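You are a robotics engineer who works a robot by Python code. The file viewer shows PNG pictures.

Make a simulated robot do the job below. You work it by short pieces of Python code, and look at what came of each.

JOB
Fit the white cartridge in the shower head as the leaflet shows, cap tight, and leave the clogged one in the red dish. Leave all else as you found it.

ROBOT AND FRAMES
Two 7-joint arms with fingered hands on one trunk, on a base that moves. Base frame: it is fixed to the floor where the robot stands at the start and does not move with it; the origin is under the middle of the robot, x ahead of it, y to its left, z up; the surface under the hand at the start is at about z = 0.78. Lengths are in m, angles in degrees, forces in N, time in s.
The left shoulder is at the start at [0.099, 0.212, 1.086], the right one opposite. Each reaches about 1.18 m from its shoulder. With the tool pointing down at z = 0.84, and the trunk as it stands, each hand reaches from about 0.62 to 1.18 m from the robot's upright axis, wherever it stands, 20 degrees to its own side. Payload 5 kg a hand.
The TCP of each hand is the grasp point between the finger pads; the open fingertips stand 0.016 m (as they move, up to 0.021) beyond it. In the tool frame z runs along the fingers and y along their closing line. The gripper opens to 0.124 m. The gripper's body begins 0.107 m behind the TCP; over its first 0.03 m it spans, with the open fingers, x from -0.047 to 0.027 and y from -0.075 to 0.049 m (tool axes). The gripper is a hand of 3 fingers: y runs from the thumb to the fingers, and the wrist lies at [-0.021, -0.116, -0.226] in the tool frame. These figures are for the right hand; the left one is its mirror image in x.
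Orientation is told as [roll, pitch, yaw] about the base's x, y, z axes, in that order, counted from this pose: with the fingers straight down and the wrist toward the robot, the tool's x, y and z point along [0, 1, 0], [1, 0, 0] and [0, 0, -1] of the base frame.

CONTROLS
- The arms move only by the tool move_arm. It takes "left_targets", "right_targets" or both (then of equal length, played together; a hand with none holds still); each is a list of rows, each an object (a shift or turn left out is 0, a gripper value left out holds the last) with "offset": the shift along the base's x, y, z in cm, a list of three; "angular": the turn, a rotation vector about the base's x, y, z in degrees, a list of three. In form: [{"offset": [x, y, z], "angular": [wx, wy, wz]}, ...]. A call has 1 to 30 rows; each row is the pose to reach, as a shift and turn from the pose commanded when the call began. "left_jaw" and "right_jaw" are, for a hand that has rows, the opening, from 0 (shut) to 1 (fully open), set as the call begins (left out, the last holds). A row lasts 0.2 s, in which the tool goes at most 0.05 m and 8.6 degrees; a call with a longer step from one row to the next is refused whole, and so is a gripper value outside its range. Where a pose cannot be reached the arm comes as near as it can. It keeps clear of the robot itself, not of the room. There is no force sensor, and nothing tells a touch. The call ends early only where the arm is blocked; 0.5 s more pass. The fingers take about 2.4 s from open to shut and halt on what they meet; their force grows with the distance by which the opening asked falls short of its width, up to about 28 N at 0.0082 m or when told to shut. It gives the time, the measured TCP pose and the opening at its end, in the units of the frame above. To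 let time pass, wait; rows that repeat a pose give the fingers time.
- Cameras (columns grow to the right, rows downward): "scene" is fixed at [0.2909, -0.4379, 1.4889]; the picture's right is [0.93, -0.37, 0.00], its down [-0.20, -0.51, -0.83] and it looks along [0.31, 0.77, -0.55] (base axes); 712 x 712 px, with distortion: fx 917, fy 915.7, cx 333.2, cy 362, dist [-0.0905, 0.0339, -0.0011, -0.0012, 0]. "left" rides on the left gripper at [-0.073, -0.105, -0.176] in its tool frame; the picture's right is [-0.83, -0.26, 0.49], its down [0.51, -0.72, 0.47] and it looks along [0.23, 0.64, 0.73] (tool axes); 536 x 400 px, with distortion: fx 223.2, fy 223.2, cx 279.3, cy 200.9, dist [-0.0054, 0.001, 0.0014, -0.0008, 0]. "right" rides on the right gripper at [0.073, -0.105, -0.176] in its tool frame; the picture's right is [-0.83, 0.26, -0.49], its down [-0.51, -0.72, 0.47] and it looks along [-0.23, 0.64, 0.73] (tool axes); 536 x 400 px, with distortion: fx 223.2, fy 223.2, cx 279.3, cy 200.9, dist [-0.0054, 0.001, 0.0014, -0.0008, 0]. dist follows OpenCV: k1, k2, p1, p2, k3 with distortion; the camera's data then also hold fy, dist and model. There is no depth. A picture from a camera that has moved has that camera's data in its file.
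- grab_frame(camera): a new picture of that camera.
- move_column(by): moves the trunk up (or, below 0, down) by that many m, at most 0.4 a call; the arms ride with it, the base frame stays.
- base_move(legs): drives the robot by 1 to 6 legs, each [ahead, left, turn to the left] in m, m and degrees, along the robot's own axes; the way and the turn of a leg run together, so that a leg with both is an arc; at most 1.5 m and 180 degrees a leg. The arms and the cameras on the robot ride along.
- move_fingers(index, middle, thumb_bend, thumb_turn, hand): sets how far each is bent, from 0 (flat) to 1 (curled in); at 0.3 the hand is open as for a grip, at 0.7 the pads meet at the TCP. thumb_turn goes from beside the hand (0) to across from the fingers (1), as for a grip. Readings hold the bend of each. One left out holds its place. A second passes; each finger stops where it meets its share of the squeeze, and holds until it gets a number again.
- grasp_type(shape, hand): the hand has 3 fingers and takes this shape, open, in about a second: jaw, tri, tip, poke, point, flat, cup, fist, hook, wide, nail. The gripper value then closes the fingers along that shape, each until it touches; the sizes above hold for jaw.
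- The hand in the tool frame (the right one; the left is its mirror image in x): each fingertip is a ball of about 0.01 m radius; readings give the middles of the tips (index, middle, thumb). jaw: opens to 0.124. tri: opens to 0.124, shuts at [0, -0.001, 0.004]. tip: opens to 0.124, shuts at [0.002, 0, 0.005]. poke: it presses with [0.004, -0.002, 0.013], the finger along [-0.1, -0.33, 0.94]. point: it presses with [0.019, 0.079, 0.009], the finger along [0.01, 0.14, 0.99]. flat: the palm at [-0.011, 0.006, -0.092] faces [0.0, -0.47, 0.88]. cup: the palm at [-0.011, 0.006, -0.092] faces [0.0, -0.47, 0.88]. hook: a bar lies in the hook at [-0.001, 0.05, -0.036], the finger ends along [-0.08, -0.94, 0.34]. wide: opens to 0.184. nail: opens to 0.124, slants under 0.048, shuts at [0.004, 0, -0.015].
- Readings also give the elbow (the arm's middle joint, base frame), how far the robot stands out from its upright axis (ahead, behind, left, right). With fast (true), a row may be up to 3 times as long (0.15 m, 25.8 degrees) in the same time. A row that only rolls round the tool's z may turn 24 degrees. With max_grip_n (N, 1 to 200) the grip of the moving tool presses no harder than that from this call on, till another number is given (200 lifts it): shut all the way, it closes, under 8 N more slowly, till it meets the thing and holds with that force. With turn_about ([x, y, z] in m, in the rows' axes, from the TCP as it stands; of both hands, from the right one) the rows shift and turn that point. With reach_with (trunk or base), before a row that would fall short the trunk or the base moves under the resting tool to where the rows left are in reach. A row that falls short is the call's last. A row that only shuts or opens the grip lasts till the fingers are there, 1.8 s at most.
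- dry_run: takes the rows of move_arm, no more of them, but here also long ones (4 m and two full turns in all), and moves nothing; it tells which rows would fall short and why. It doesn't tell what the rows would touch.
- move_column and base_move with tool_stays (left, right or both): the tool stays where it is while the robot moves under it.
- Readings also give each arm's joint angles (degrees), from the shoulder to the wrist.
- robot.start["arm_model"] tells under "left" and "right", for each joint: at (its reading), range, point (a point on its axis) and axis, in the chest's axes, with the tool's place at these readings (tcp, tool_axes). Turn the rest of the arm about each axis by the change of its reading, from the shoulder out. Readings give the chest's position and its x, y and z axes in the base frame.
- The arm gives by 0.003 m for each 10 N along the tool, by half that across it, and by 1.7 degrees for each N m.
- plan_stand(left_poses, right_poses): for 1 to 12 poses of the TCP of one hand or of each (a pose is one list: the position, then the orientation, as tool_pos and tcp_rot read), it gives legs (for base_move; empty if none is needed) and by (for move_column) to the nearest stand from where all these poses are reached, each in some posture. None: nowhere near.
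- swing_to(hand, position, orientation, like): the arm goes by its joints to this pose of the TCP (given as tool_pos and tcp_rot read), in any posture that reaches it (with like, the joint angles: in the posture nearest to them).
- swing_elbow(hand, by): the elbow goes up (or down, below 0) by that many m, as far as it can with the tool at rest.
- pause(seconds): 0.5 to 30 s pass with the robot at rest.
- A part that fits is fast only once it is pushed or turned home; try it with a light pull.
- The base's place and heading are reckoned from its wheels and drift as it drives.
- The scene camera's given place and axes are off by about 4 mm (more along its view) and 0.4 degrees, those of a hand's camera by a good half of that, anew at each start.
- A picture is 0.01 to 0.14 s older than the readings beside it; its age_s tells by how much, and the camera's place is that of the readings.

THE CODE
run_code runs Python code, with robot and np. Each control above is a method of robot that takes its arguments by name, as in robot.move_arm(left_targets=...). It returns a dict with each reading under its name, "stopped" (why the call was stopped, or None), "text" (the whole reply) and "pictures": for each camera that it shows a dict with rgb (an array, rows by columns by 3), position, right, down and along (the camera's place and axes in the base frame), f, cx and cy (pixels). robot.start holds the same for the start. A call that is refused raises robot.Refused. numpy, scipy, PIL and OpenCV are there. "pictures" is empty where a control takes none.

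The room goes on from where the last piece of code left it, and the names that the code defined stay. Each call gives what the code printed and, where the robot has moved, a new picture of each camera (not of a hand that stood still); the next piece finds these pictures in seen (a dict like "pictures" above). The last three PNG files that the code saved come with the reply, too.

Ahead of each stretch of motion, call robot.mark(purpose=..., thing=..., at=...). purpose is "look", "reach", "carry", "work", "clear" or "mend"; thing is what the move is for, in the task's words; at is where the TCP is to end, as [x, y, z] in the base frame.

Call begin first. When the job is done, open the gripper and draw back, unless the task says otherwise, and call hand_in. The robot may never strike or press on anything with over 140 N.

Request:
begin()

```text
The code runs in /workdir/runs/start0.
time: 0.0
left_tool_pos: [0.5003, 0.5315, 1.0529]
left_tcp_rot: [0.0, 0.0, 0.0]
left_finger_gap: 0.1236
left_shape: jaw
left_bend: [0.3, 0.3, 0.3, 0.97]
left_fingertips: [[-0.009, 0.0712, 0.0041], [0.0157, 0.071, 0.005], [0.0002, -0.0724, 0.0019]]
left_joint angles: [31.1, 70.4, 50.2, 125.8, 81.8, -103.5, 20.6]
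left_elbow: [0.1092, 0.6746, 0.9496]
right_tool_pos: [0.7597, -0.0138, 1.1378]
right_tcp_rot: [0.1, 0.0, 0.0]
right_finger_gap: 0.1237
right_shape: jaw
right_bend: [0.3, 0.3, 0.3, 0.97]
right_fingertips: [[0.0093, 0.0711, 0.0043], [-0.0168, 0.072, 0.0055], [0.0003, -0.0727, 0.0016]]
right_joint angles: [122.9, 22.1, -49.7, 101.9, 54.7, -115.2, 58.1]
right_elbow: [0.5546, -0.3661, 1.0843]
trunk travel left (down, up): [-0.275, 0.288]
robot x, y, heading: [0.0033, -0.0021, -0.2]
stands out: [0.855, 0.297, 0.755, 0.456]
chest position: [0.083, -0.0004, 1.0988]
chest axes: [[0.8074, 0.0, -0.59], [0.0, 1.0, 0.0], [0.59, 0.0, 0.8074]]
at 0 s; pictures: scene, right, left
```

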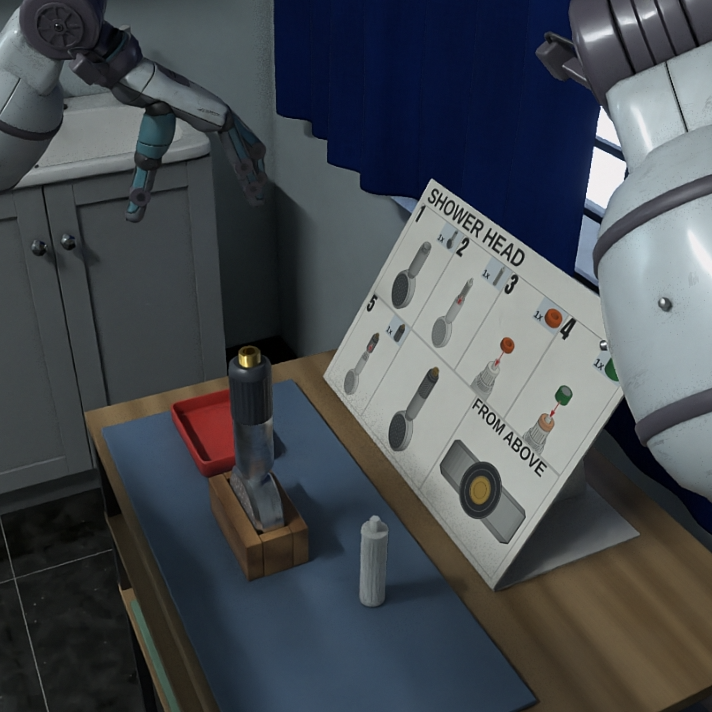

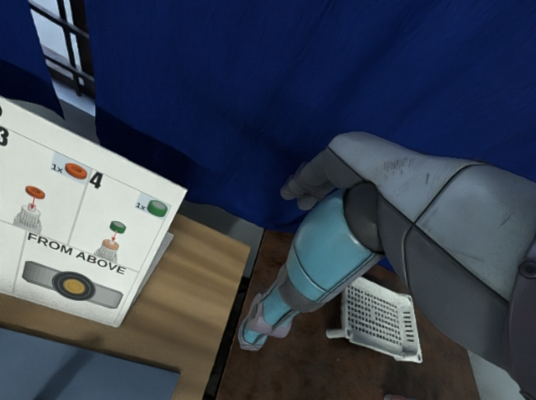

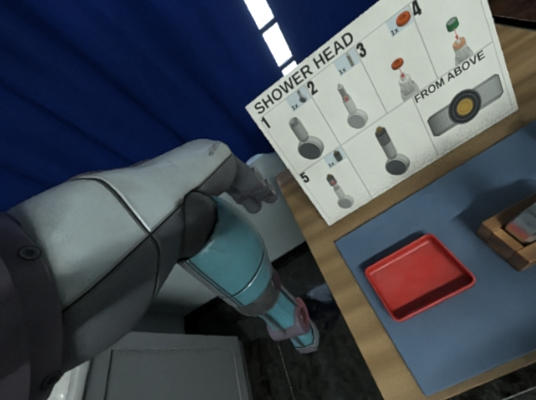

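```python
import cv2, json
from PIL import Image
S=robot.start
print(S.keys())
P=S['pictures']
for k,p in P.items():
    print(k,{a:b for a,b in p.items() if a!='rgb'})
def crop(p,box,sc,name):
    im=Image.fromarray(p['rgb'] if isinstance(p,dict) else p).crop(box)
    im=im.resize((int(im.width*sc),int(im.height*sc)),Image.LANCZOS); im.save(name)
crop(P['scene'],(310,170,660,600),3,'a.png')
crop(P['scene'],(150,320,430,630),4,'b.png')
crop(P['left'],(230,0,536,240),4,'c.png')
print(S['arm_model'])
```

```text
dict_keys(['stopped', 'text', 'time', 'left_tool_pos', 'left_tcp_rot', 'left_finger_gap', 'left_shape', 'left_bend', 'left_fingertips', 'left_joint angles', 'left_elbow', 'right_tool_pos', 'right_tcp_rot', 'right_finger_gap', 'right_shape', 'right_bend', 'right_fingertips', 'right_joint angles', 'right_elbow', 'trunk travel left (down, up)', 'robot x, y, heading', 'stands out', 'chest position', 'chest axes', 'pictures', 'arm_model'])
scene {'position': array([ 0.2909, -0.4379,  1.4889]), 'right': array([ 0.9304, -0.3666,  0.    ]), 'down': array([-0.2029, -0.5149, -0.8329]), 'along': array([ 0.3054,  0.7749, -0.5534]), 'f': 917.0, 'cx': 333.2, 'cy': 362.0, 'fy': 915.7, 'dist': array([-0.0905,  0.0339, -0.0011, -0.0012,  0.    ]), 'model': 'radial', 'age_s': 0.093}
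right {'position': array([0.6552, 0.0591, 1.314 ]), 'right': array([ 0.2617, -0.8299,  0.4927]), 'down': array([-0.7215, -0.5072, -0.4713]), 'along': array([ 0.641 , -0.2323, -0.7315]), 'f': 223.2, 'cx': 279.3, 'cy': 200.9, 'fy': 223.2, 'dist': array([-0.0054,  0.001 ,  0.0014, -0.0008,  0.    ]), 'model': 'radial', 'age_s': 0.073}
left {'position': array([0.3938, 0.4592, 1.2289]), 'right': array([-0.2619, -0.8303, -0.4919]), 'down': array([-0.7212,  0.5071, -0.472 ]), 'along': array([ 0.6414,  0.2312, -0.7316]), 'f': 223.2, 'cx': 279.3, 'cy': 200.9, 'fy': 223.2, 'dist': array([-0.0054,  0.001 ,  0.0014, -0.0008,  0.    ]), 'model': 'radial', 'age_s': 0.069}
{'left': {'at': [31.07, 70.4, 50.23, 125.79, 81.81, -103.5, 20.57], 'range': [[-66.0, 170.0], [-23.0, 147.0], [-147.0, 147.0], [2.0, 144.0], [-164.0, 164.0], [-115.0, 115.0], [-172.0, 172.0]], 'point': [[0.02, 0.1279, 0.0], [0.02, 0.2117, 0.0], [0.0448, 0.3469, -0.0413], [0.1091, 0.6717, -0.1034], [0.1235, 0.6562, 0.0409], [0.1355, 0.5536, 0.3229], [0.1882, 0.5536, 0.3069]], 'axis': [[0.0, -1.0, 0.0], [0.8566, 0.0, 0.516], [-0.1731, -0.942, 0.2874], [0.9693, -0.2146, -0.1196], [-0.0402, 0.3417, -0.939], [-0.1018, -0.9362, -0.3363], [-0.9572, 0.0001, 0.2896]], 'slides': [False, False, False, False, False, False, False], 'tcp': [0.3621, 0.5323, 0.2091], 'tool_axes': [[0.0001, 1.0, 0.0], [0.8073, -0.0001, 0.5901], [0.5901, 0.0, -0.8073]]}, 'right': {'at': [122.88, 22.09, -49.65, 101.86, 54.71, -115.17, 58.1], 'range': [[-66.0, 170.0], [-23.0, 147.0], [-147.0, 147.0], [2.0, 144.0], [-164.0, 164.0], [-115.0, 115.0], [-172.0, 172.0]], 'point': [[0.02, -0.128, 0.0], [0.02, -0.2117, 0.0], [0.1317, -0.2657, 0.0722], [0.3883, -0.3663, 0.2658], [0.3769, -0.2657, 0.3707], [0.2963, -0.0349, 0.5452], [0.349, -0.0349, 0.5292]], 'axis':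 [[0.0, -1.0, 0.0], [0.5429, 0.0, -0.8398], [0.7782, -0.376, 0.5031], [-0.6182, -0.5999, 0.5079], [-0.2683, 0.7684, 0.581], [0.2459, -0.5285, 0.8125], [0.9571, -0.0001, -0.2897]], 'slides': [False, False, False, False, False, False, False], 'tcp': [0.5229, -0.0136, 0.4314], 'tool_axes': [[0.0001, 1.0, 0.0001], [0.8074, -0.0001, 0.59], [0.59, 0.0, -0.8074]]}}
at 0 s; pictures: a.png, b.png, c.png
```

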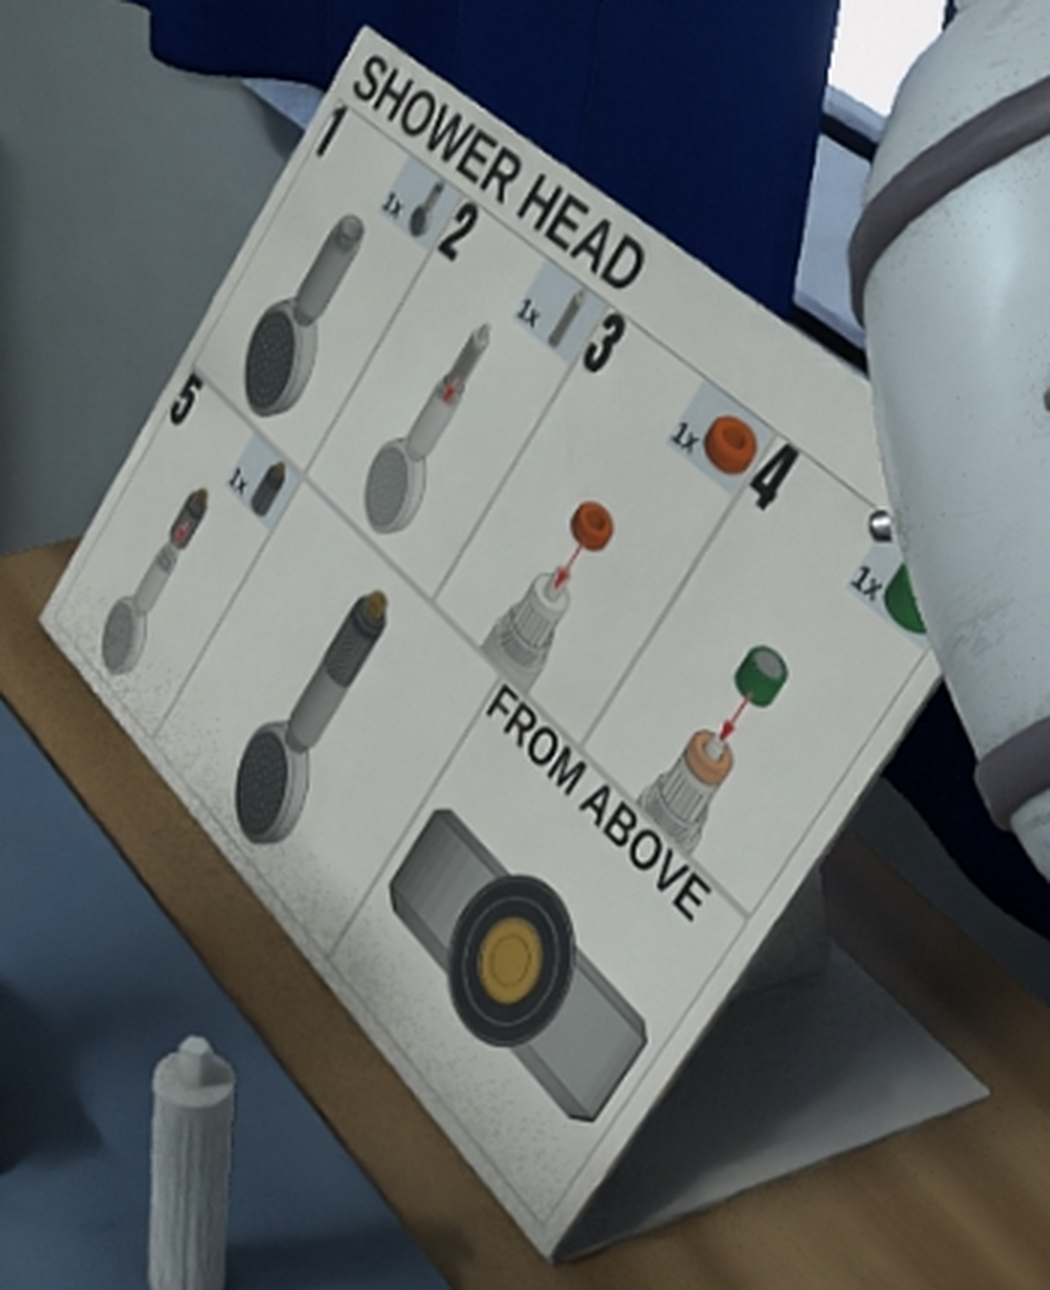

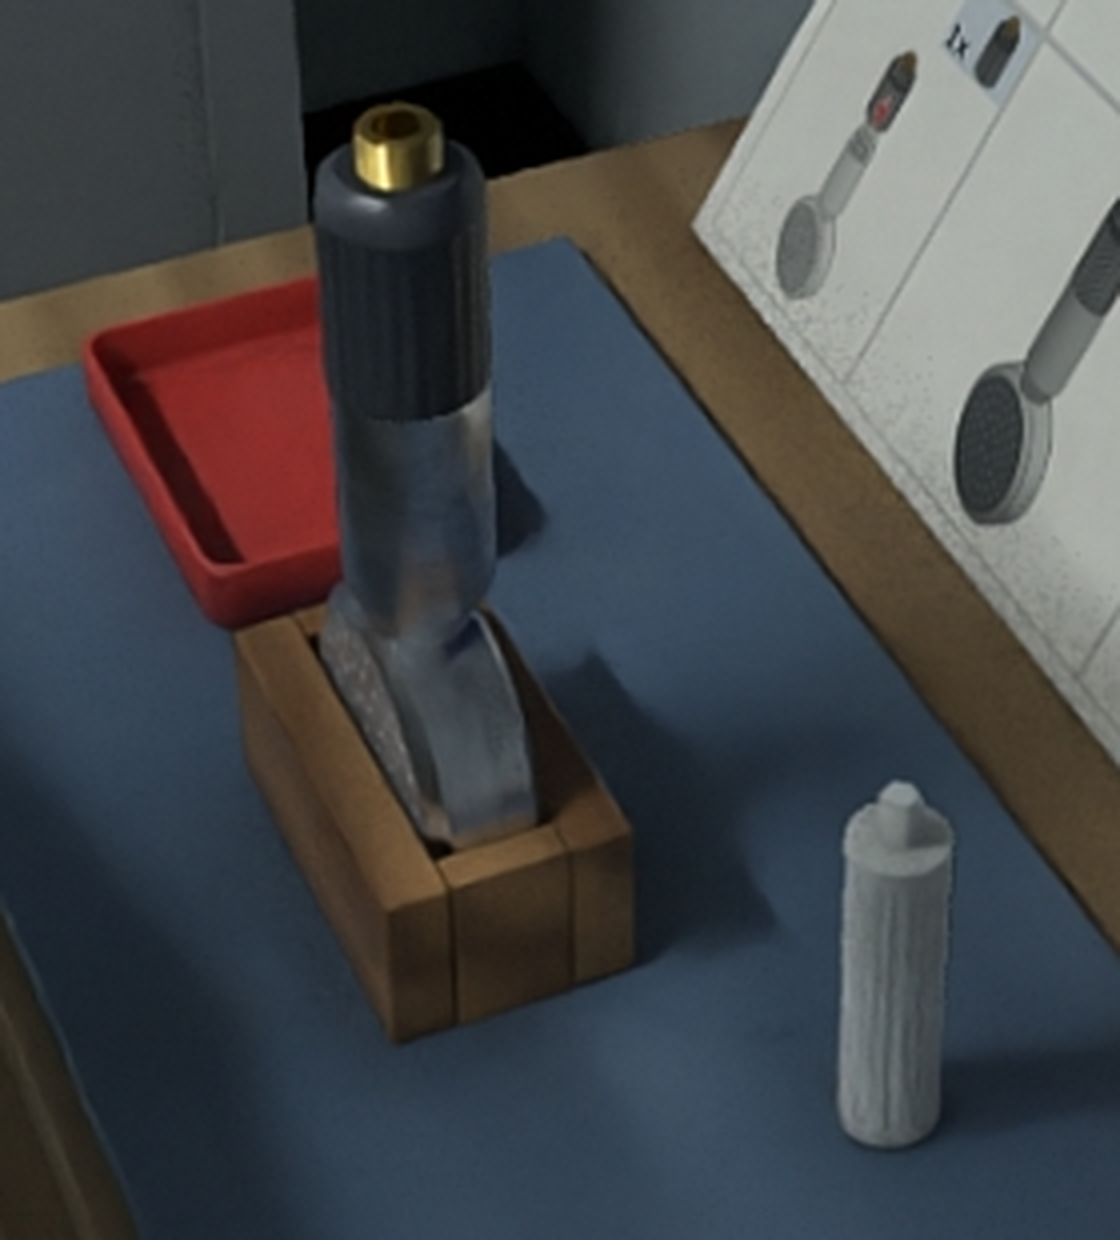

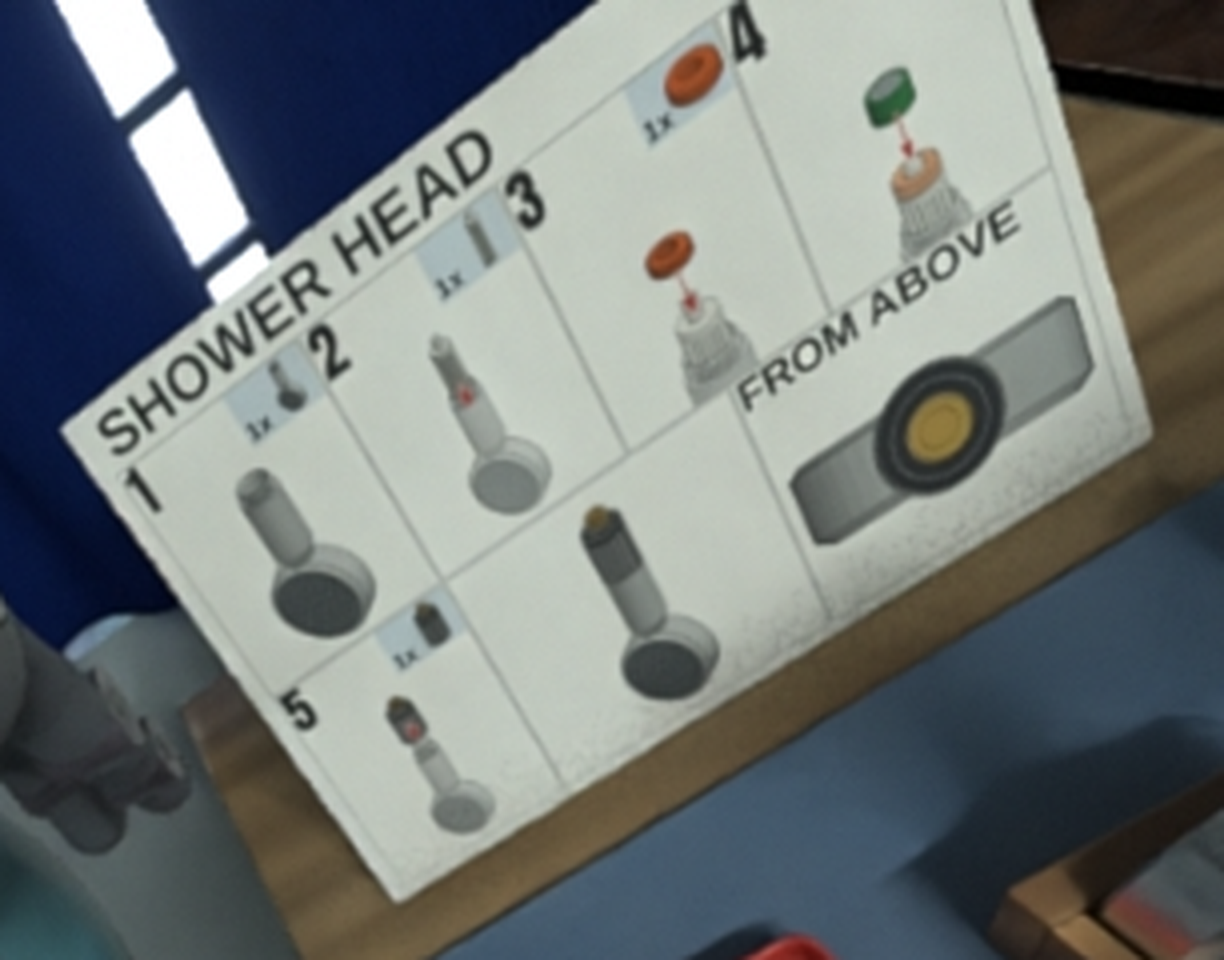

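```python
def K(p): return np.array([[p['f'],0,p['cx']],[0,p.get('fy',p['f']),p['cy']],[0,0,1]])
def Rc(p):
    M=np.array([p['right'],p['down'],p['along']],float)
    U,_,Vt=np.linalg.svd(M); return U@Vt
def ray(p,uv):
    x=cv2.undistortPoints(np.array([[uv]],float),K(p),np.array(p['dist'],float))[0,0]
    d=Rc(p).T@np.array([x[0],x[1],1.0]); return np.array(p['position'],float),d/np.linalg.norm(d)
def onz(p,uv,z):
    o,d=ray(p,uv); return o+d*(z-o[2])/d[2]
def proj(p,X):
    X=np.atleast_2d(np.array(X,float)); c=(X-np.array(p['position']))@Rc(p).T
    return cv2.projectPoints(c,np.zeros(3),np.zeros(3),K(p),np.array(p['dist'],float))[0][:,0]
def tri(*obs):
    A=np.zeros((3,3));b=np.zeros(3);rs=[]
    for p,uv in obs:
        o,d=ray(p,uv);M=np.eye(3)-np.outer(d,d);A+=M;b+=M@o;rs.append((o,M))
    X=np.linalg.solve(A,b); return X,[round(float(np.linalg.norm(M@(X-o))),4) for o,M in rs]
def gcrop(p,box,sc,name,step=10,gain=1.0):
    a=p['rgb'] if isinstance(p,dict) else p
    x0,y0,x1,y1=box
    im=np.array(Image.fromarray(a).crop(box).resize((int((x1-x0)*sc),int((y1-y0)*sc)),Image.BICUBIC)).astype(float)
    im=np.clip(255*(im/255)**(1/gain),0,255).astype(np.uint8).copy()
    for x in range((x0//step+1)*step,x1,step):
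        X=int((x-x0+0.5)*sc); cv2.line(im,(X,0),(X,8),(255,255,0),1); cv2.putText(im,str(x),(X-12,20),0,0.35,(255,255,0),1)
    for y in range((y0//step+1)*step,y1,step):
        Y=int((y-y0+0.5)*sc); cv2.line(im,(0,Y),(8,Y),(255,255,0),1); cv2.putText(im,str(y),(10,Y+4),0,0.35,(255,255,0),1)
    Image.fromarray(im).save(name)
def stack(cam,n=6):
    fs=[robot.grab_frame(camera=cam) for _ in range(n)]
    ps=[f['pictures'][cam] for f in fs]
    q=dict(ps[-1]); q['rgb']=np.clip(np.mean([p['rgb'].astype(float) for p in ps],0)+0.5,0,255).astype(np.uint8); return q
sc=stack('scene'); lf=stack('left'); rt=stack('right')
S0,L0,R0=sc,lf,rt
src=np.float32([[431.5,178.5],[323.5,376.5],[494.5,590],[640,352]])
print(tri((sc,(431.5,178.5)),(lf,(245,107))), tri((sc,(323.5,376.5)),(lf,(329.5,225))), tri((sc,(494.5,590)),(lf,(518,109)),(rt,(118,327))))
print('dish',tri((sc,(172,405)),(lf,(397,321))))
gcrop(sc,(190,330,330,590),5,'a.png',gain=1.4)
gcrop(lf,(340,160,536,340),6,'b.png',gain=1.4)
gcrop(sc,(340,500,410,620),9,'c.png',gain=1.4)
```

```text
(array([0.79923873, 0.51938597, 1.04501783]), [0.0037, 0.0037]) (array([0.64605539, 0.50812234, 0.7910985 ]), [0.0043, 0.0043]) (array([0.6723839 , 0.09275452, 0.786856  ]), [0.0044, 0.0044, 0.002])
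dish (array([0.43530419, 0.48009234, 0.82148322]), [0.004, 0.004])
at 0 s; pictures: a.png, b.png, c.png
```

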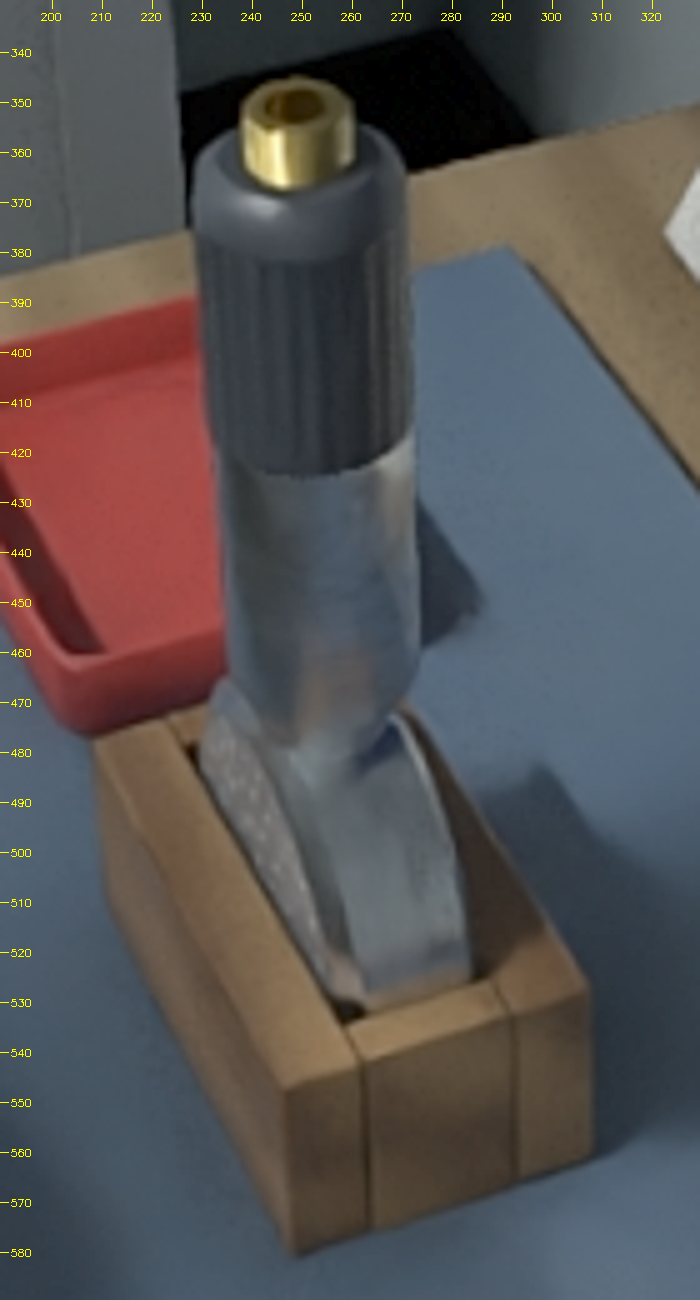

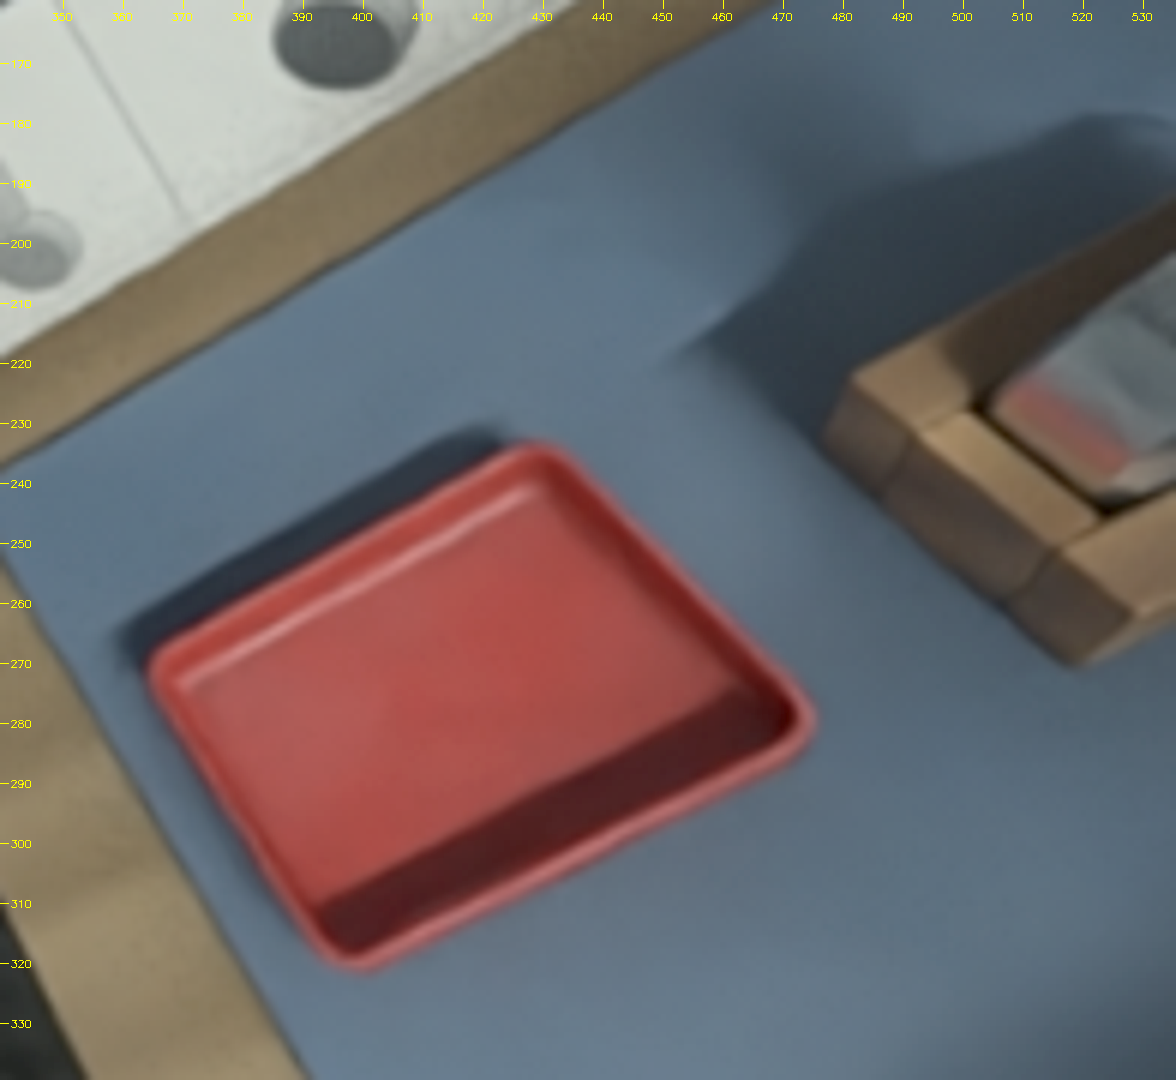

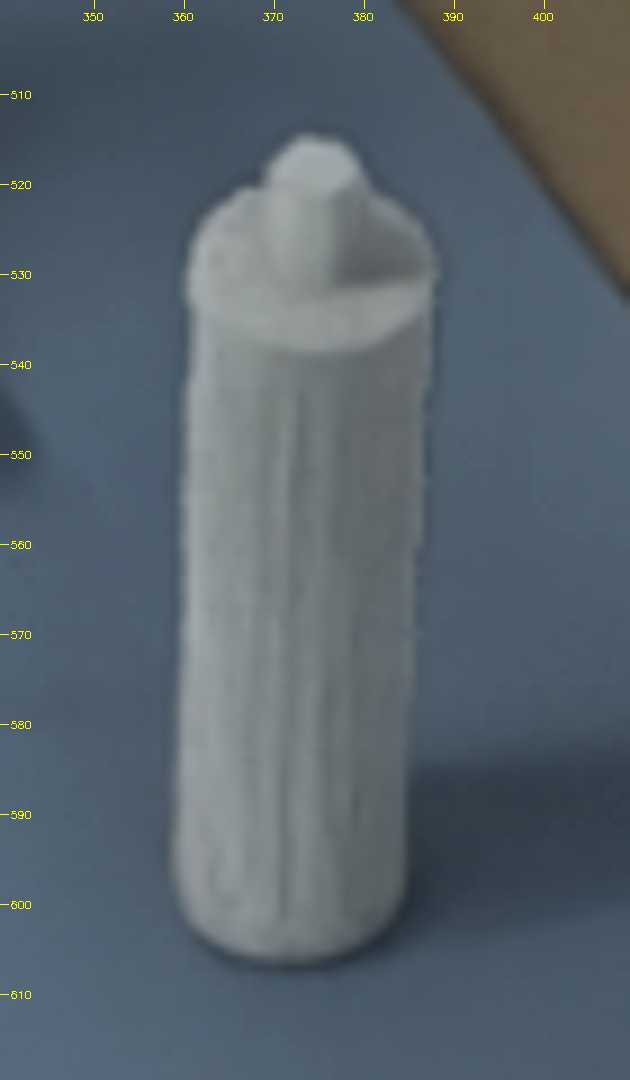

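```python
np.set_printoptions(precision=4,suppress=True)
print('stand top far-left', tri((sc,(208.5,478)),(lf,(528.5,262))))
print('dish near corner', tri((sc,(202,462.5)),(lf,(475,279.5))), tri((sc,(172.5,404)),(lf,(398,321))))
print('mat corner', tri((sc,(291.5,379)),(lf,(334,241))),tri((sc,(104,428)),(lf,(426,397))))
print('table corner', tri((sc,(84.5,413)),(lf,(426,397))))
for z in (0.78,0.785):
  print(z,'stand bottom',onz(sc,(249,580.5),z),onz(sc,(308.5,560),z),onz(sc,(211.5,510),z),onz(lf,(518.5,270.5),z),onz(lf,(477,233),z))
  print('cart base',onz(sc,(372,596),z))
  print('mat',onz(sc,(291.5,379),z),onz(sc,(104,428),z),onz(sc,(538,703),z),onz(rt,(180,373),z))
for z in (0.82,0.825,0.83):
  print(z,[onz(sc,u,z) for u in [(208.5,478),(247,547),(307.5,527)]],[onz(lf,u,z) for u in [(528.5,262),(481.5,222.5)]])
# rectify
def rect(p,O,U,V,W,H):
    a,b=np.meshgrid(np.linspace(0,1,W),np.linspace(0,1,H))
    X=O+a.reshape(-1,1)*U+b.reshape(-1,1)*V
    uv=proj(p,X).reshape(H,W,2).astype(np.float32)
    return cv2.remap(p['rgb'],uv[...,0],uv[...,1],cv2.INTER_CUBIC)
A=np.array([0.7992,0.5194,1.045]);B=np.array([0.646,0.508,0.791]);C=np.array([0.6724,0.0928,0.7869])
Image.fromarray(rect(sc,A-(C-B)*0.02,(C-B)*1.05,(B-A)*1.03,1400,1000)).save('a.png')
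```

```text
stand top far-left (array([0.4374, 0.3051, 0.8437]), [0.0029, 0.0029])
dish near corner (array([0.4438, 0.3603, 0.8207]), [0.002, 0.002]) (array([0.4352, 0.4787, 0.8239]), [0.0046, 0.0046])
mat corner (array([0.6041, 0.5143, 0.795 ]), [0.0028, 0.0028]) (array([0.3501, 0.496 , 0.7991]), [0.0049, 0.0049])
table corner (array([0.3417, 0.4955, 0.8253]), [0.0065, 0.0065])
0.78 stand bottom [0.4516 0.2067 0.78  ] [0.5189 0.2117 0.78  ] [0.4438 0.3241 0.78  ] [0.4364 0.2978 0.78  ] [0.5043 0.3012 0.78  ]
cart base [0.5613 0.1408 0.78  ]
mat [0.614  0.5366 0.78  ] [0.3566 0.5202 0.78  ] [ 0.6498 -0.0334  0.78  ] [ 0.6425 -0.0442  0.78  ]
0.785 stand bottom [0.4504 0.2021 0.785 ] [0.5172 0.2071 0.785 ] [0.4427 0.3187 0.785 ] [0.4359 0.2996 0.785 ] [0.5031 0.3029 0.785 ]
cart base [0.5594 0.1367 0.785 ]
mat [0.6117 0.5297 0.785 ] [0.3561 0.5135 0.785 ] [ 0.6473 -0.0362  0.785 ] [ 0.6426 -0.0432  0.785 ]
0.82 [array([0.4458, 0.3326, 0.82  ]), array([0.4542, 0.2147, 0.82  ]), array([0.5214, 0.2197, 0.82  ])] [array([0.437 , 0.2961, 0.82  ]), array([0.5051, 0.3001, 0.82  ])]
0.825 [array([0.4447, 0.3269, 0.825 ]), array([0.453 , 0.2099, 0.825 ]), array([0.5196, 0.2147, 0.825 ])] [array([0.4365, 0.2981, 0.825 ]), array([0.5037, 0.3021, 0.825 ])]
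0.83 [array([0.4435, 0.3211, 0.83  ]), array([0.4517, 0.205 , 0.83  ]), array([0.5179, 0.2098, 0.83  ])] [array([0.436 , 0.3001, 0.83  ]), array([0.5024, 0.304 , 0.83  ])]
at 0 s; pictures: a.png
```

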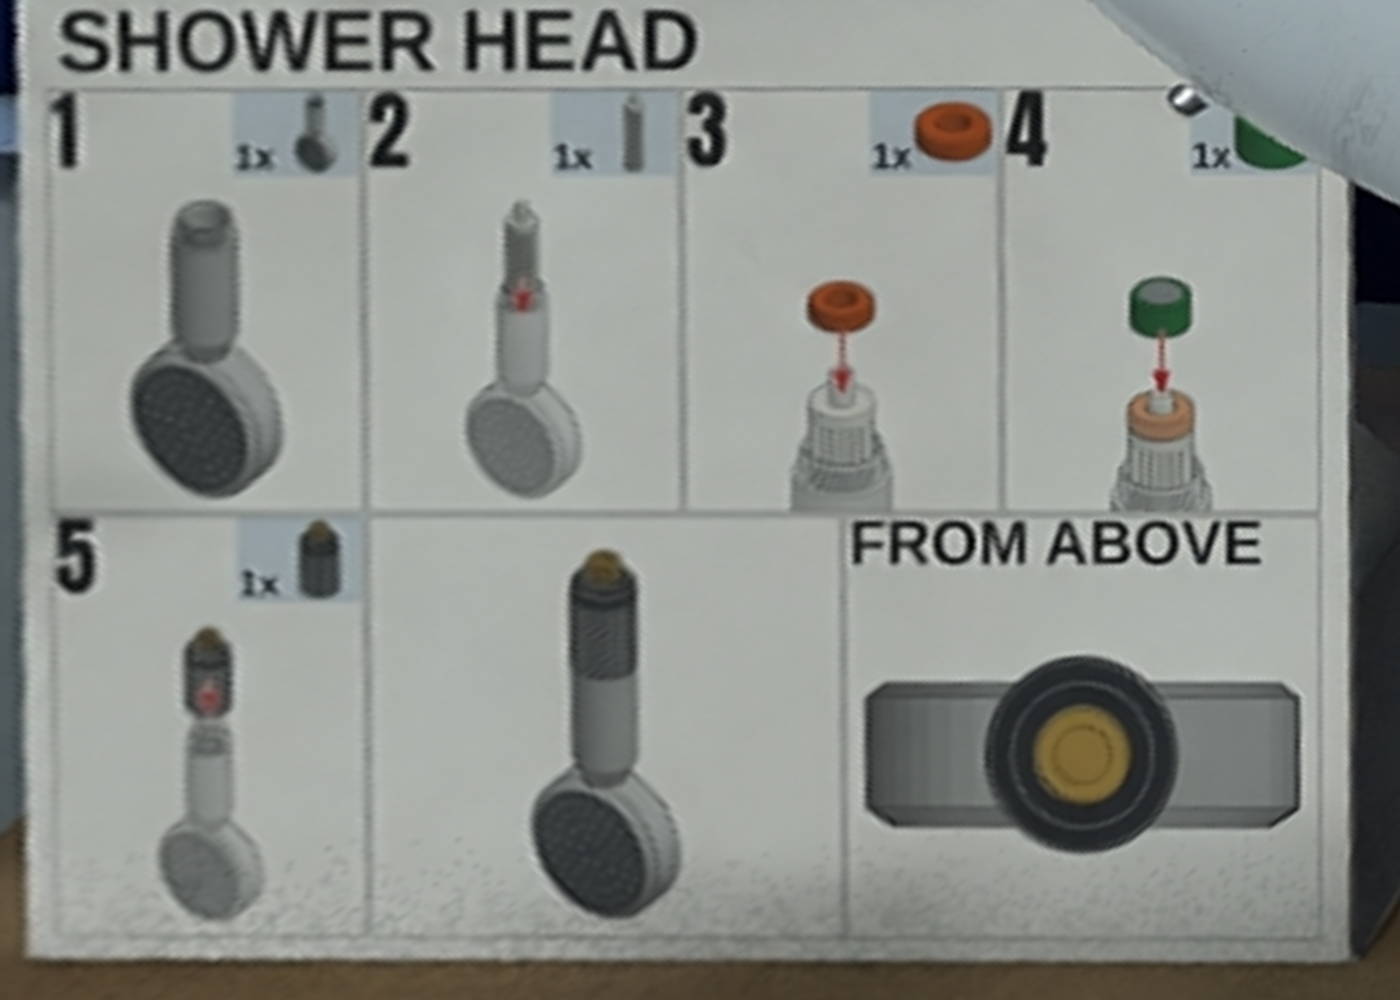

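```python
gcrop(sc,(110,110,290,240),6,'a.png',gain=1.5)
gcrop(lf,(240,110,360,370),4.5,'b.png',gain=1.5)
gcrop(rt,(0,90,330,400),3.5,'c.png',gain=1.3,step=20)
from scipy.spatial.transform import Rotation as Rot
R00=np.array([[0,1,0],[1,0,0],[0,0,-1.]]).T
def toolR(rpy): return Rot.from_euler('xyz',rpy,degrees=True).as_matrix()@R00
def tips(r,h): return np.array(r[h+'_tool_pos'])+np.array(r[h+'_fingertips'])@toolR(r[h+'_tcp_rot']).T
print(proj(sc,tips(S,'left')),proj(lf,tips(S,'left')),proj(rt,tips(S,'right')))
```

```text
[[255.5934 204.6938]
 [249.2726 197.5934]
 [132.3196 219.2044]] [[270.3013 191.4311]
 [253.7506 202.6179]
 [303.5493 328.1068]] [[287.7221 192.8201]
 [305.2733 204.0679]
 [253.8396 331.3091]]
at 0 s; pictures: a.png, b.png, c.png
```

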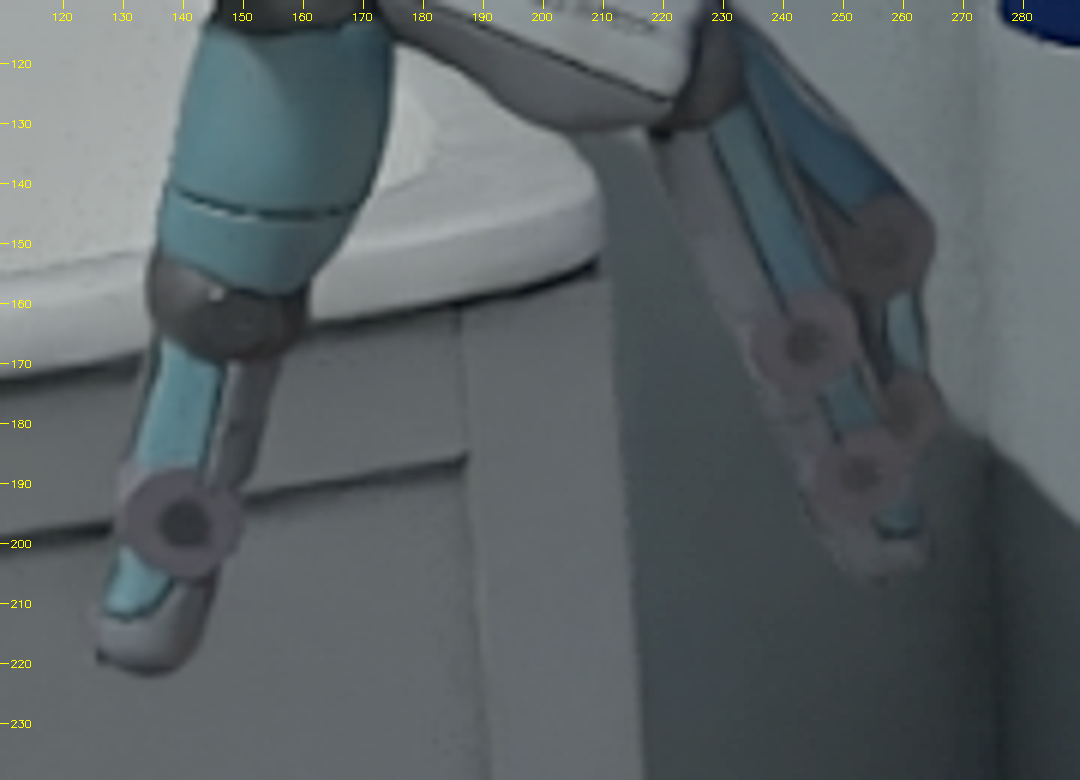

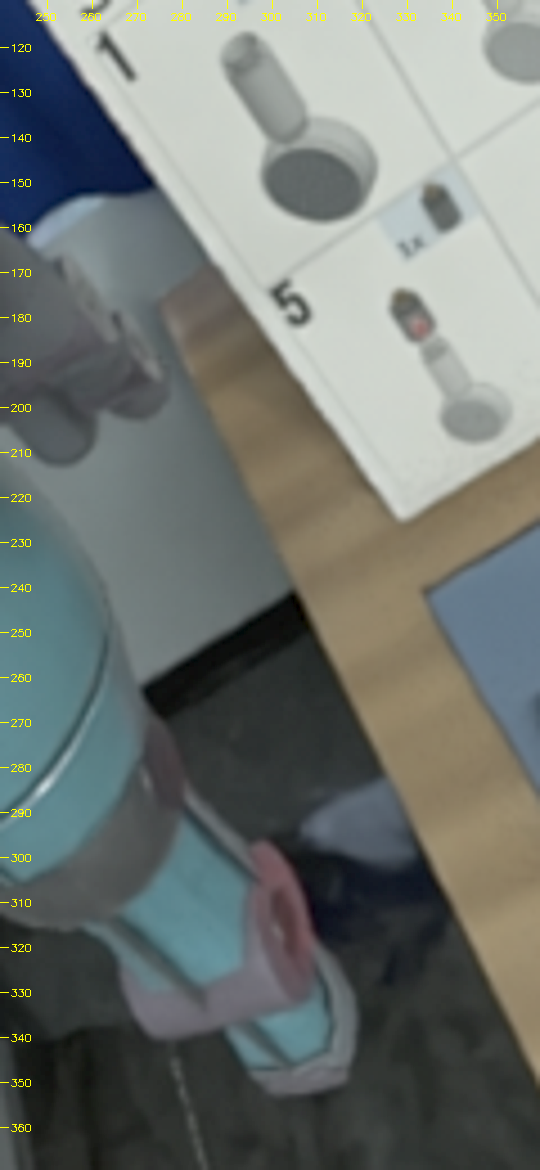

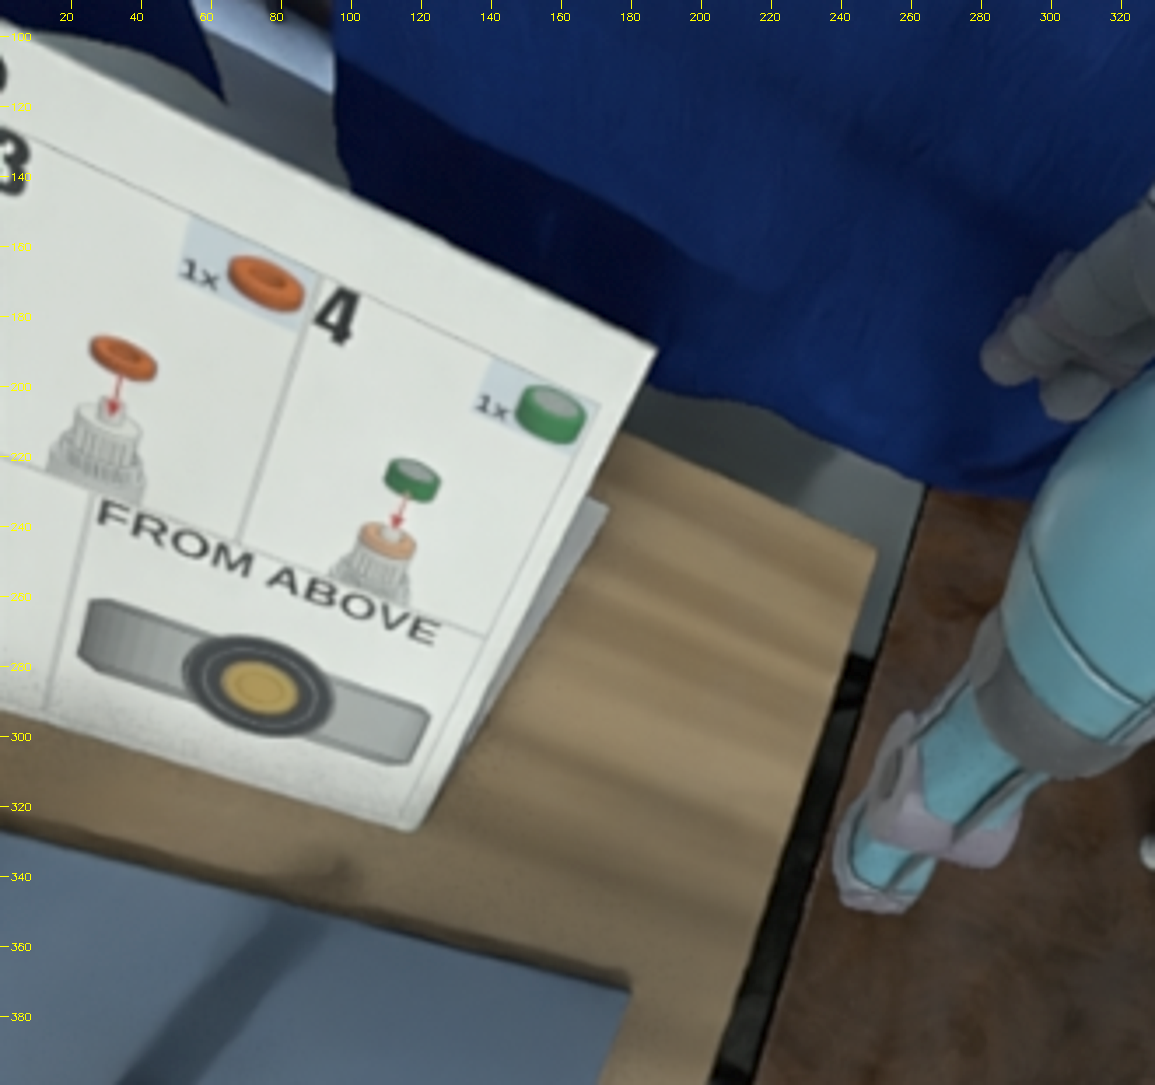

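```python
from scipy.optimize import least_squares
def blob(p,uv,r,kind):
    a=p['rgb'].astype(float); x,y=int(uv[0]),int(uv[1])
    s=a[max(y-r,0):y+r+1,max(x-r,0):x+r+1]; R,G,B=s[...,0],s[...,1],s[...,2]
    w={'o':(R-G)/(R+G+1),'g':(G-R)/(R+G+1),'y':(R+G-2*B)/(R+G+2*B+1)}[kind]
    m=(w>0.5*np.percentile(w,97)).astype(np.uint8)
    n,l,st,c=cv2.connectedComponentsWithStats(m); i=1+np.argmax(st[1:,4])
    cs,_=cv2.findContours((l==i).astype(np.uint8),cv2.RETR_EXTERNAL,cv2.CHAIN_APPROX_NONE)
    h=np.zeros_like(m); cv2.fillConvexPoly(h,cv2.convexHull(cs[0]),1); yy,xx=np.nonzero(h)
    return (xx.mean()+max(x-r,0),yy.mean()+max(y-r,0))
C0={'scene':sc,'left':lf,'right':rt}
PT={}
for nm,k,us in [('gold','y',[(480,490),(465,106),(74,286)]),('or1','o',[(507,345),(397,63),(35,192)]),('or2','o',[(553,318),(403,18),(76,170)]),('gr','g',[(564,395),(452,24),(118,227)])]:
    PT[nm]=[(c,C0[c],blob(C0[c],u,17,k),0.5) for c,u in zip(['scene','left','right'],us)]
    print(nm,[np.round(o[2],1) for o in PT[nm]])
PT['tl']=[('scene',sc,(431.3,178.2),.8),('left',lf,(244.8,107),.8)]
PT['bl']=[('scene',sc,(322.7,375.7),.8),('left',lf,(329.2,225.3),.8)]
PT['br']=[('scene',sc,(494.3,590.3),.8),('left',lf,(518,109.5),.8),('right',rt,(118.5,327.5),.8)]
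PT['m1']=[('scene',sc,(291.8,378.5),.8),('left',lf,(333.7,240.8),.8)]
PT['m2']=[('scene',sc,(103.5,428),1.),('left',lf,(426,397),1.)]
PT['m3']=[('scene',sc,(537.5,703),1.),('right',rt,(180,372.7),.8)]
PT['s1']=[('scene',sc,(208.5,477.7),.8),('left',lf,(528.7,262),.8)]
PT['foot']=[('scene',sc,(639,533.5),.8),('right',rt,(173.7,235),.8)]
tl=tips(S,'left')
KN=[('scene',sc,tl[2],(134.5,213),1.5),('scene',sc,tl[0],(256,197),2)]
def corr(p,d):
    q=dict(p); R=Rc(p); q['position']=np.array(p['position'])+R.T@d[:3]
    R2=Rot.from_rotvec(d[3:]).as_matrix()@R; q['right'],q['down'],q['along']=R2; return q
CAL={c:np.zeros(6) for c in C0}
def bundle(PT,KN,extra=None,verbose=True):
    names=list(PT); X0=[tri(*[(corr(o[1],CAL[o[0]]),o[2]) for o in PT[n]])[0] for n in names]
    cams=['scene','left','right']
    def f(v):
        D={c:v[6*i:6*i+6] for i,c in enumerate(cams)}; X=v[18:].reshape(-1,3); r=[]
        for c in cams:
            s=1 if c=='scene' else 0.55
            r+=list(D[c]/(s*np.array([.003,.003,.005,.005,.005,.005])))
        for n,x in zip(names,X):
            for c,p,u,sg in PT[n]: r+=list((proj(corr(p,D[c]),x)[0]-u)/sg)
        for c,p,x,u,sg in KN: r+=list((proj(corr(p,D[c]),x)[0]-u)/sg)
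        if extra: r+=extra(dict(zip(names,X)),D)
        return np.array(r)
    v0=np.r_[np.concatenate([CAL[c] for c in cams]),np.ravel(X0)]
    s=least_squares(f,v0,x_scale=0.003,loss='soft_l1')
    for i,c in enumerate(cams): CAL[c]=s.x[6*i:6*i+6]
    X=dict(zip(names,s.x[18:].reshape(-1,3)))
    if verbose:
        print(CAL,s.cost)
        for n in names: print(n,X[n],[np.round(proj(corr(p,CAL[c]),X[n])[0]-u,1).tolist() for c,p,u,sg in PT[n]])
    return X
ex=lambda X,D:[(X['m1'][2]-X['m2'][2])/.001,(X['m1'][2]-X['m3'][2])/.001,(X['bl'][2]-X['br'][2])/.001]
X=bundle(PT,KN,ex)
cs=corr(sc,CAL['scene']); cl=corr(lf,CAL['left'])
zt=X['m1'][2]; zs=X['s1'][2]
print('stand top',[onz(cs,u,zs) for u in [(208.5,477.7),(247,547),(307.5,527)]],[onz(cl,u,zs) for u in [(528.5,262),(481.5,222.5)]])
print('stand bottom',onz(cs,(249,580.5),zt),onz(cs,(308.5,560),zt),onz(cl,(518.5,270.5),zt),onz(cl,(477,233),zt))
print('cart',onz(cs,(372,596.5),zt))
```

```text
gold [array([479.6, 490.5]), array([464.7, 106.7]), array([ 74. , 286.2])]
or1 [array([507., 345.]), array([396.9,  63.4]), array([ 34.8, 192. ])]
or2 [array([553. , 317.8]), array([403.1,  18.4]), array([ 75.6, 170.7])]
gr [array([562.7, 395.9]), array([452.2,  25. ]), array([116.9, 227.3])]
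{'scene': array([-0.0005,  0.0008, -0.0038,  0.0062,  0.0007,  0.0022]), 'left': array([-0.0004, -0.0009,  0.0011, -0.0027, -0.001 ,  0.0022]), 'right': array([-0.0005,  0.0008,  0.0012,  0.0003,  0.0001,  0.0007])} 9.073665736223404
gold [0.6984 0.1762 0.8391] [[0.1, -0.0], [0.2, 0.1], [-0.1, -0.1]]
or1 [0.7631 0.2559 0.9593] [[-0.0, -0.2], [0.0, 0.1], [0.1, 0.1]]
or2 [0.7919 0.2219 1.0062] [[0.0, -0.0], [-0.2, -0.1], [-0.0, 0.2]]
gr [0.7683 0.1556 0.9579] [[-0.0, 0.2], [-0.1, -0.2], [-0.1, -0.1]]
tl [0.7981 0.5181 1.0427] [[0.1, -0.2], [0.2, 0.2]]
bl [0.6475 0.5089 0.7839] [[0.1, 0.3], [-0.3, 0.1]]
br [0.6732 0.0899 0.7837] [[-0.7, 0.1], [0.1, -0.9], [0.1, -0.8]]
m1 [0.606  0.5147 0.7869] [[0.4, -0.2], [0.3, 1.0]]
m2 [0.3474 0.4967 0.7873] [[-2.7, 0.8], [-0.5, -0.9]]
m3 [ 0.6426 -0.044   0.7864] [[-0.0, -0.6], [0.5, 0.4]]
s1 [0.4374 0.3019 0.8377] [[0.0, -0.0], [0.0, 0.0]]
foot [0.862  0.1014 0.7837] [[0.2, -0.0], [-0.4, 0.2]]
stand top [array([0.4374, 0.3019, 0.8377]), array([0.4457, 0.1879, 0.8377]), array([0.5108, 0.1927, 0.8377])] [array([0.4375, 0.302 , 0.8377]), array([0.5027, 0.3058, 0.8377])]
stand bottom [0.4459 0.1908 0.7869] [0.5122 0.1957 0.7869] [0.4382 0.299  0.7869] [0.5052 0.3023 0.7869]
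cart [0.5541 0.1256 0.7869]
at 0 s; pictures: none, as the robot has not moved
```

```python
def circ(c,r,z,n=60,tilt=(0,0)):
    t=np.linspace(0,2*np.pi,n); return np.c_[c[0]+r*np.cos(t),c[1]+r*np.sin(t),np.full(n,z)]
def overlay(p,box,s,name,curves=[],pts=[],gain=1.4):
    gcrop(p,box,s,name,gain=gain)
    im=np.array(Image.open(name)).copy(); cols=[(255,0,0),(0,255,0),(0,255,255),(255,0,255),(255,255,0)]
    f=lambda X:((proj(p,X)-np.array(box[:2])+0.5)*s)
    for i,c in enumerate(curves): cv2.polylines(im,[np.int32(f(c)*16)],False,cols[i%5],1,cv2.LINE_AA,4)
    for i,c in enumerate(pts): cv2.drawMarker(im,tuple(np.int32(f(c)[0]).tolist()),cols[i%5],0,12,1)
    Image.fromarray(im).save(name)
def onaxis(p,uv,c):
    o,d=ray(p,uv); t=((np.array(c[:2])-o[:2])@d[:2])/(d[:2]@d[:2]); return o+t*d
print(onaxis(cs,(249.2,351),(0.474,0.247)), onaxis(cs,(374.5,518),(0.5541,0.1256)),onaxis(cs,(374.4,529.3),(0.5541,0.1256)))
H=np.array([0.4745,0.247])
overlay(cs,(200,330,320,500),7,'a.png',[circ(H,.0105,1.025),circ(H,.0105,1.013),circ(H,.0205,1.003),circ(H,.0205,0.953),circ(H,.02,0.90)])
W=np.array([0.5541,0.1256])
overlay(cs,(340,500,410,620),9,'b.png',[circ(W,.013,.787),circ(W,.013,.877),circ(W,.005,.891)])
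```

```text
[0.476  0.2465 1.0256] [0.5536 0.1258 0.8947] [0.5539 0.1257 0.8802]
at 0 s; pictures: a.png, b.png
```

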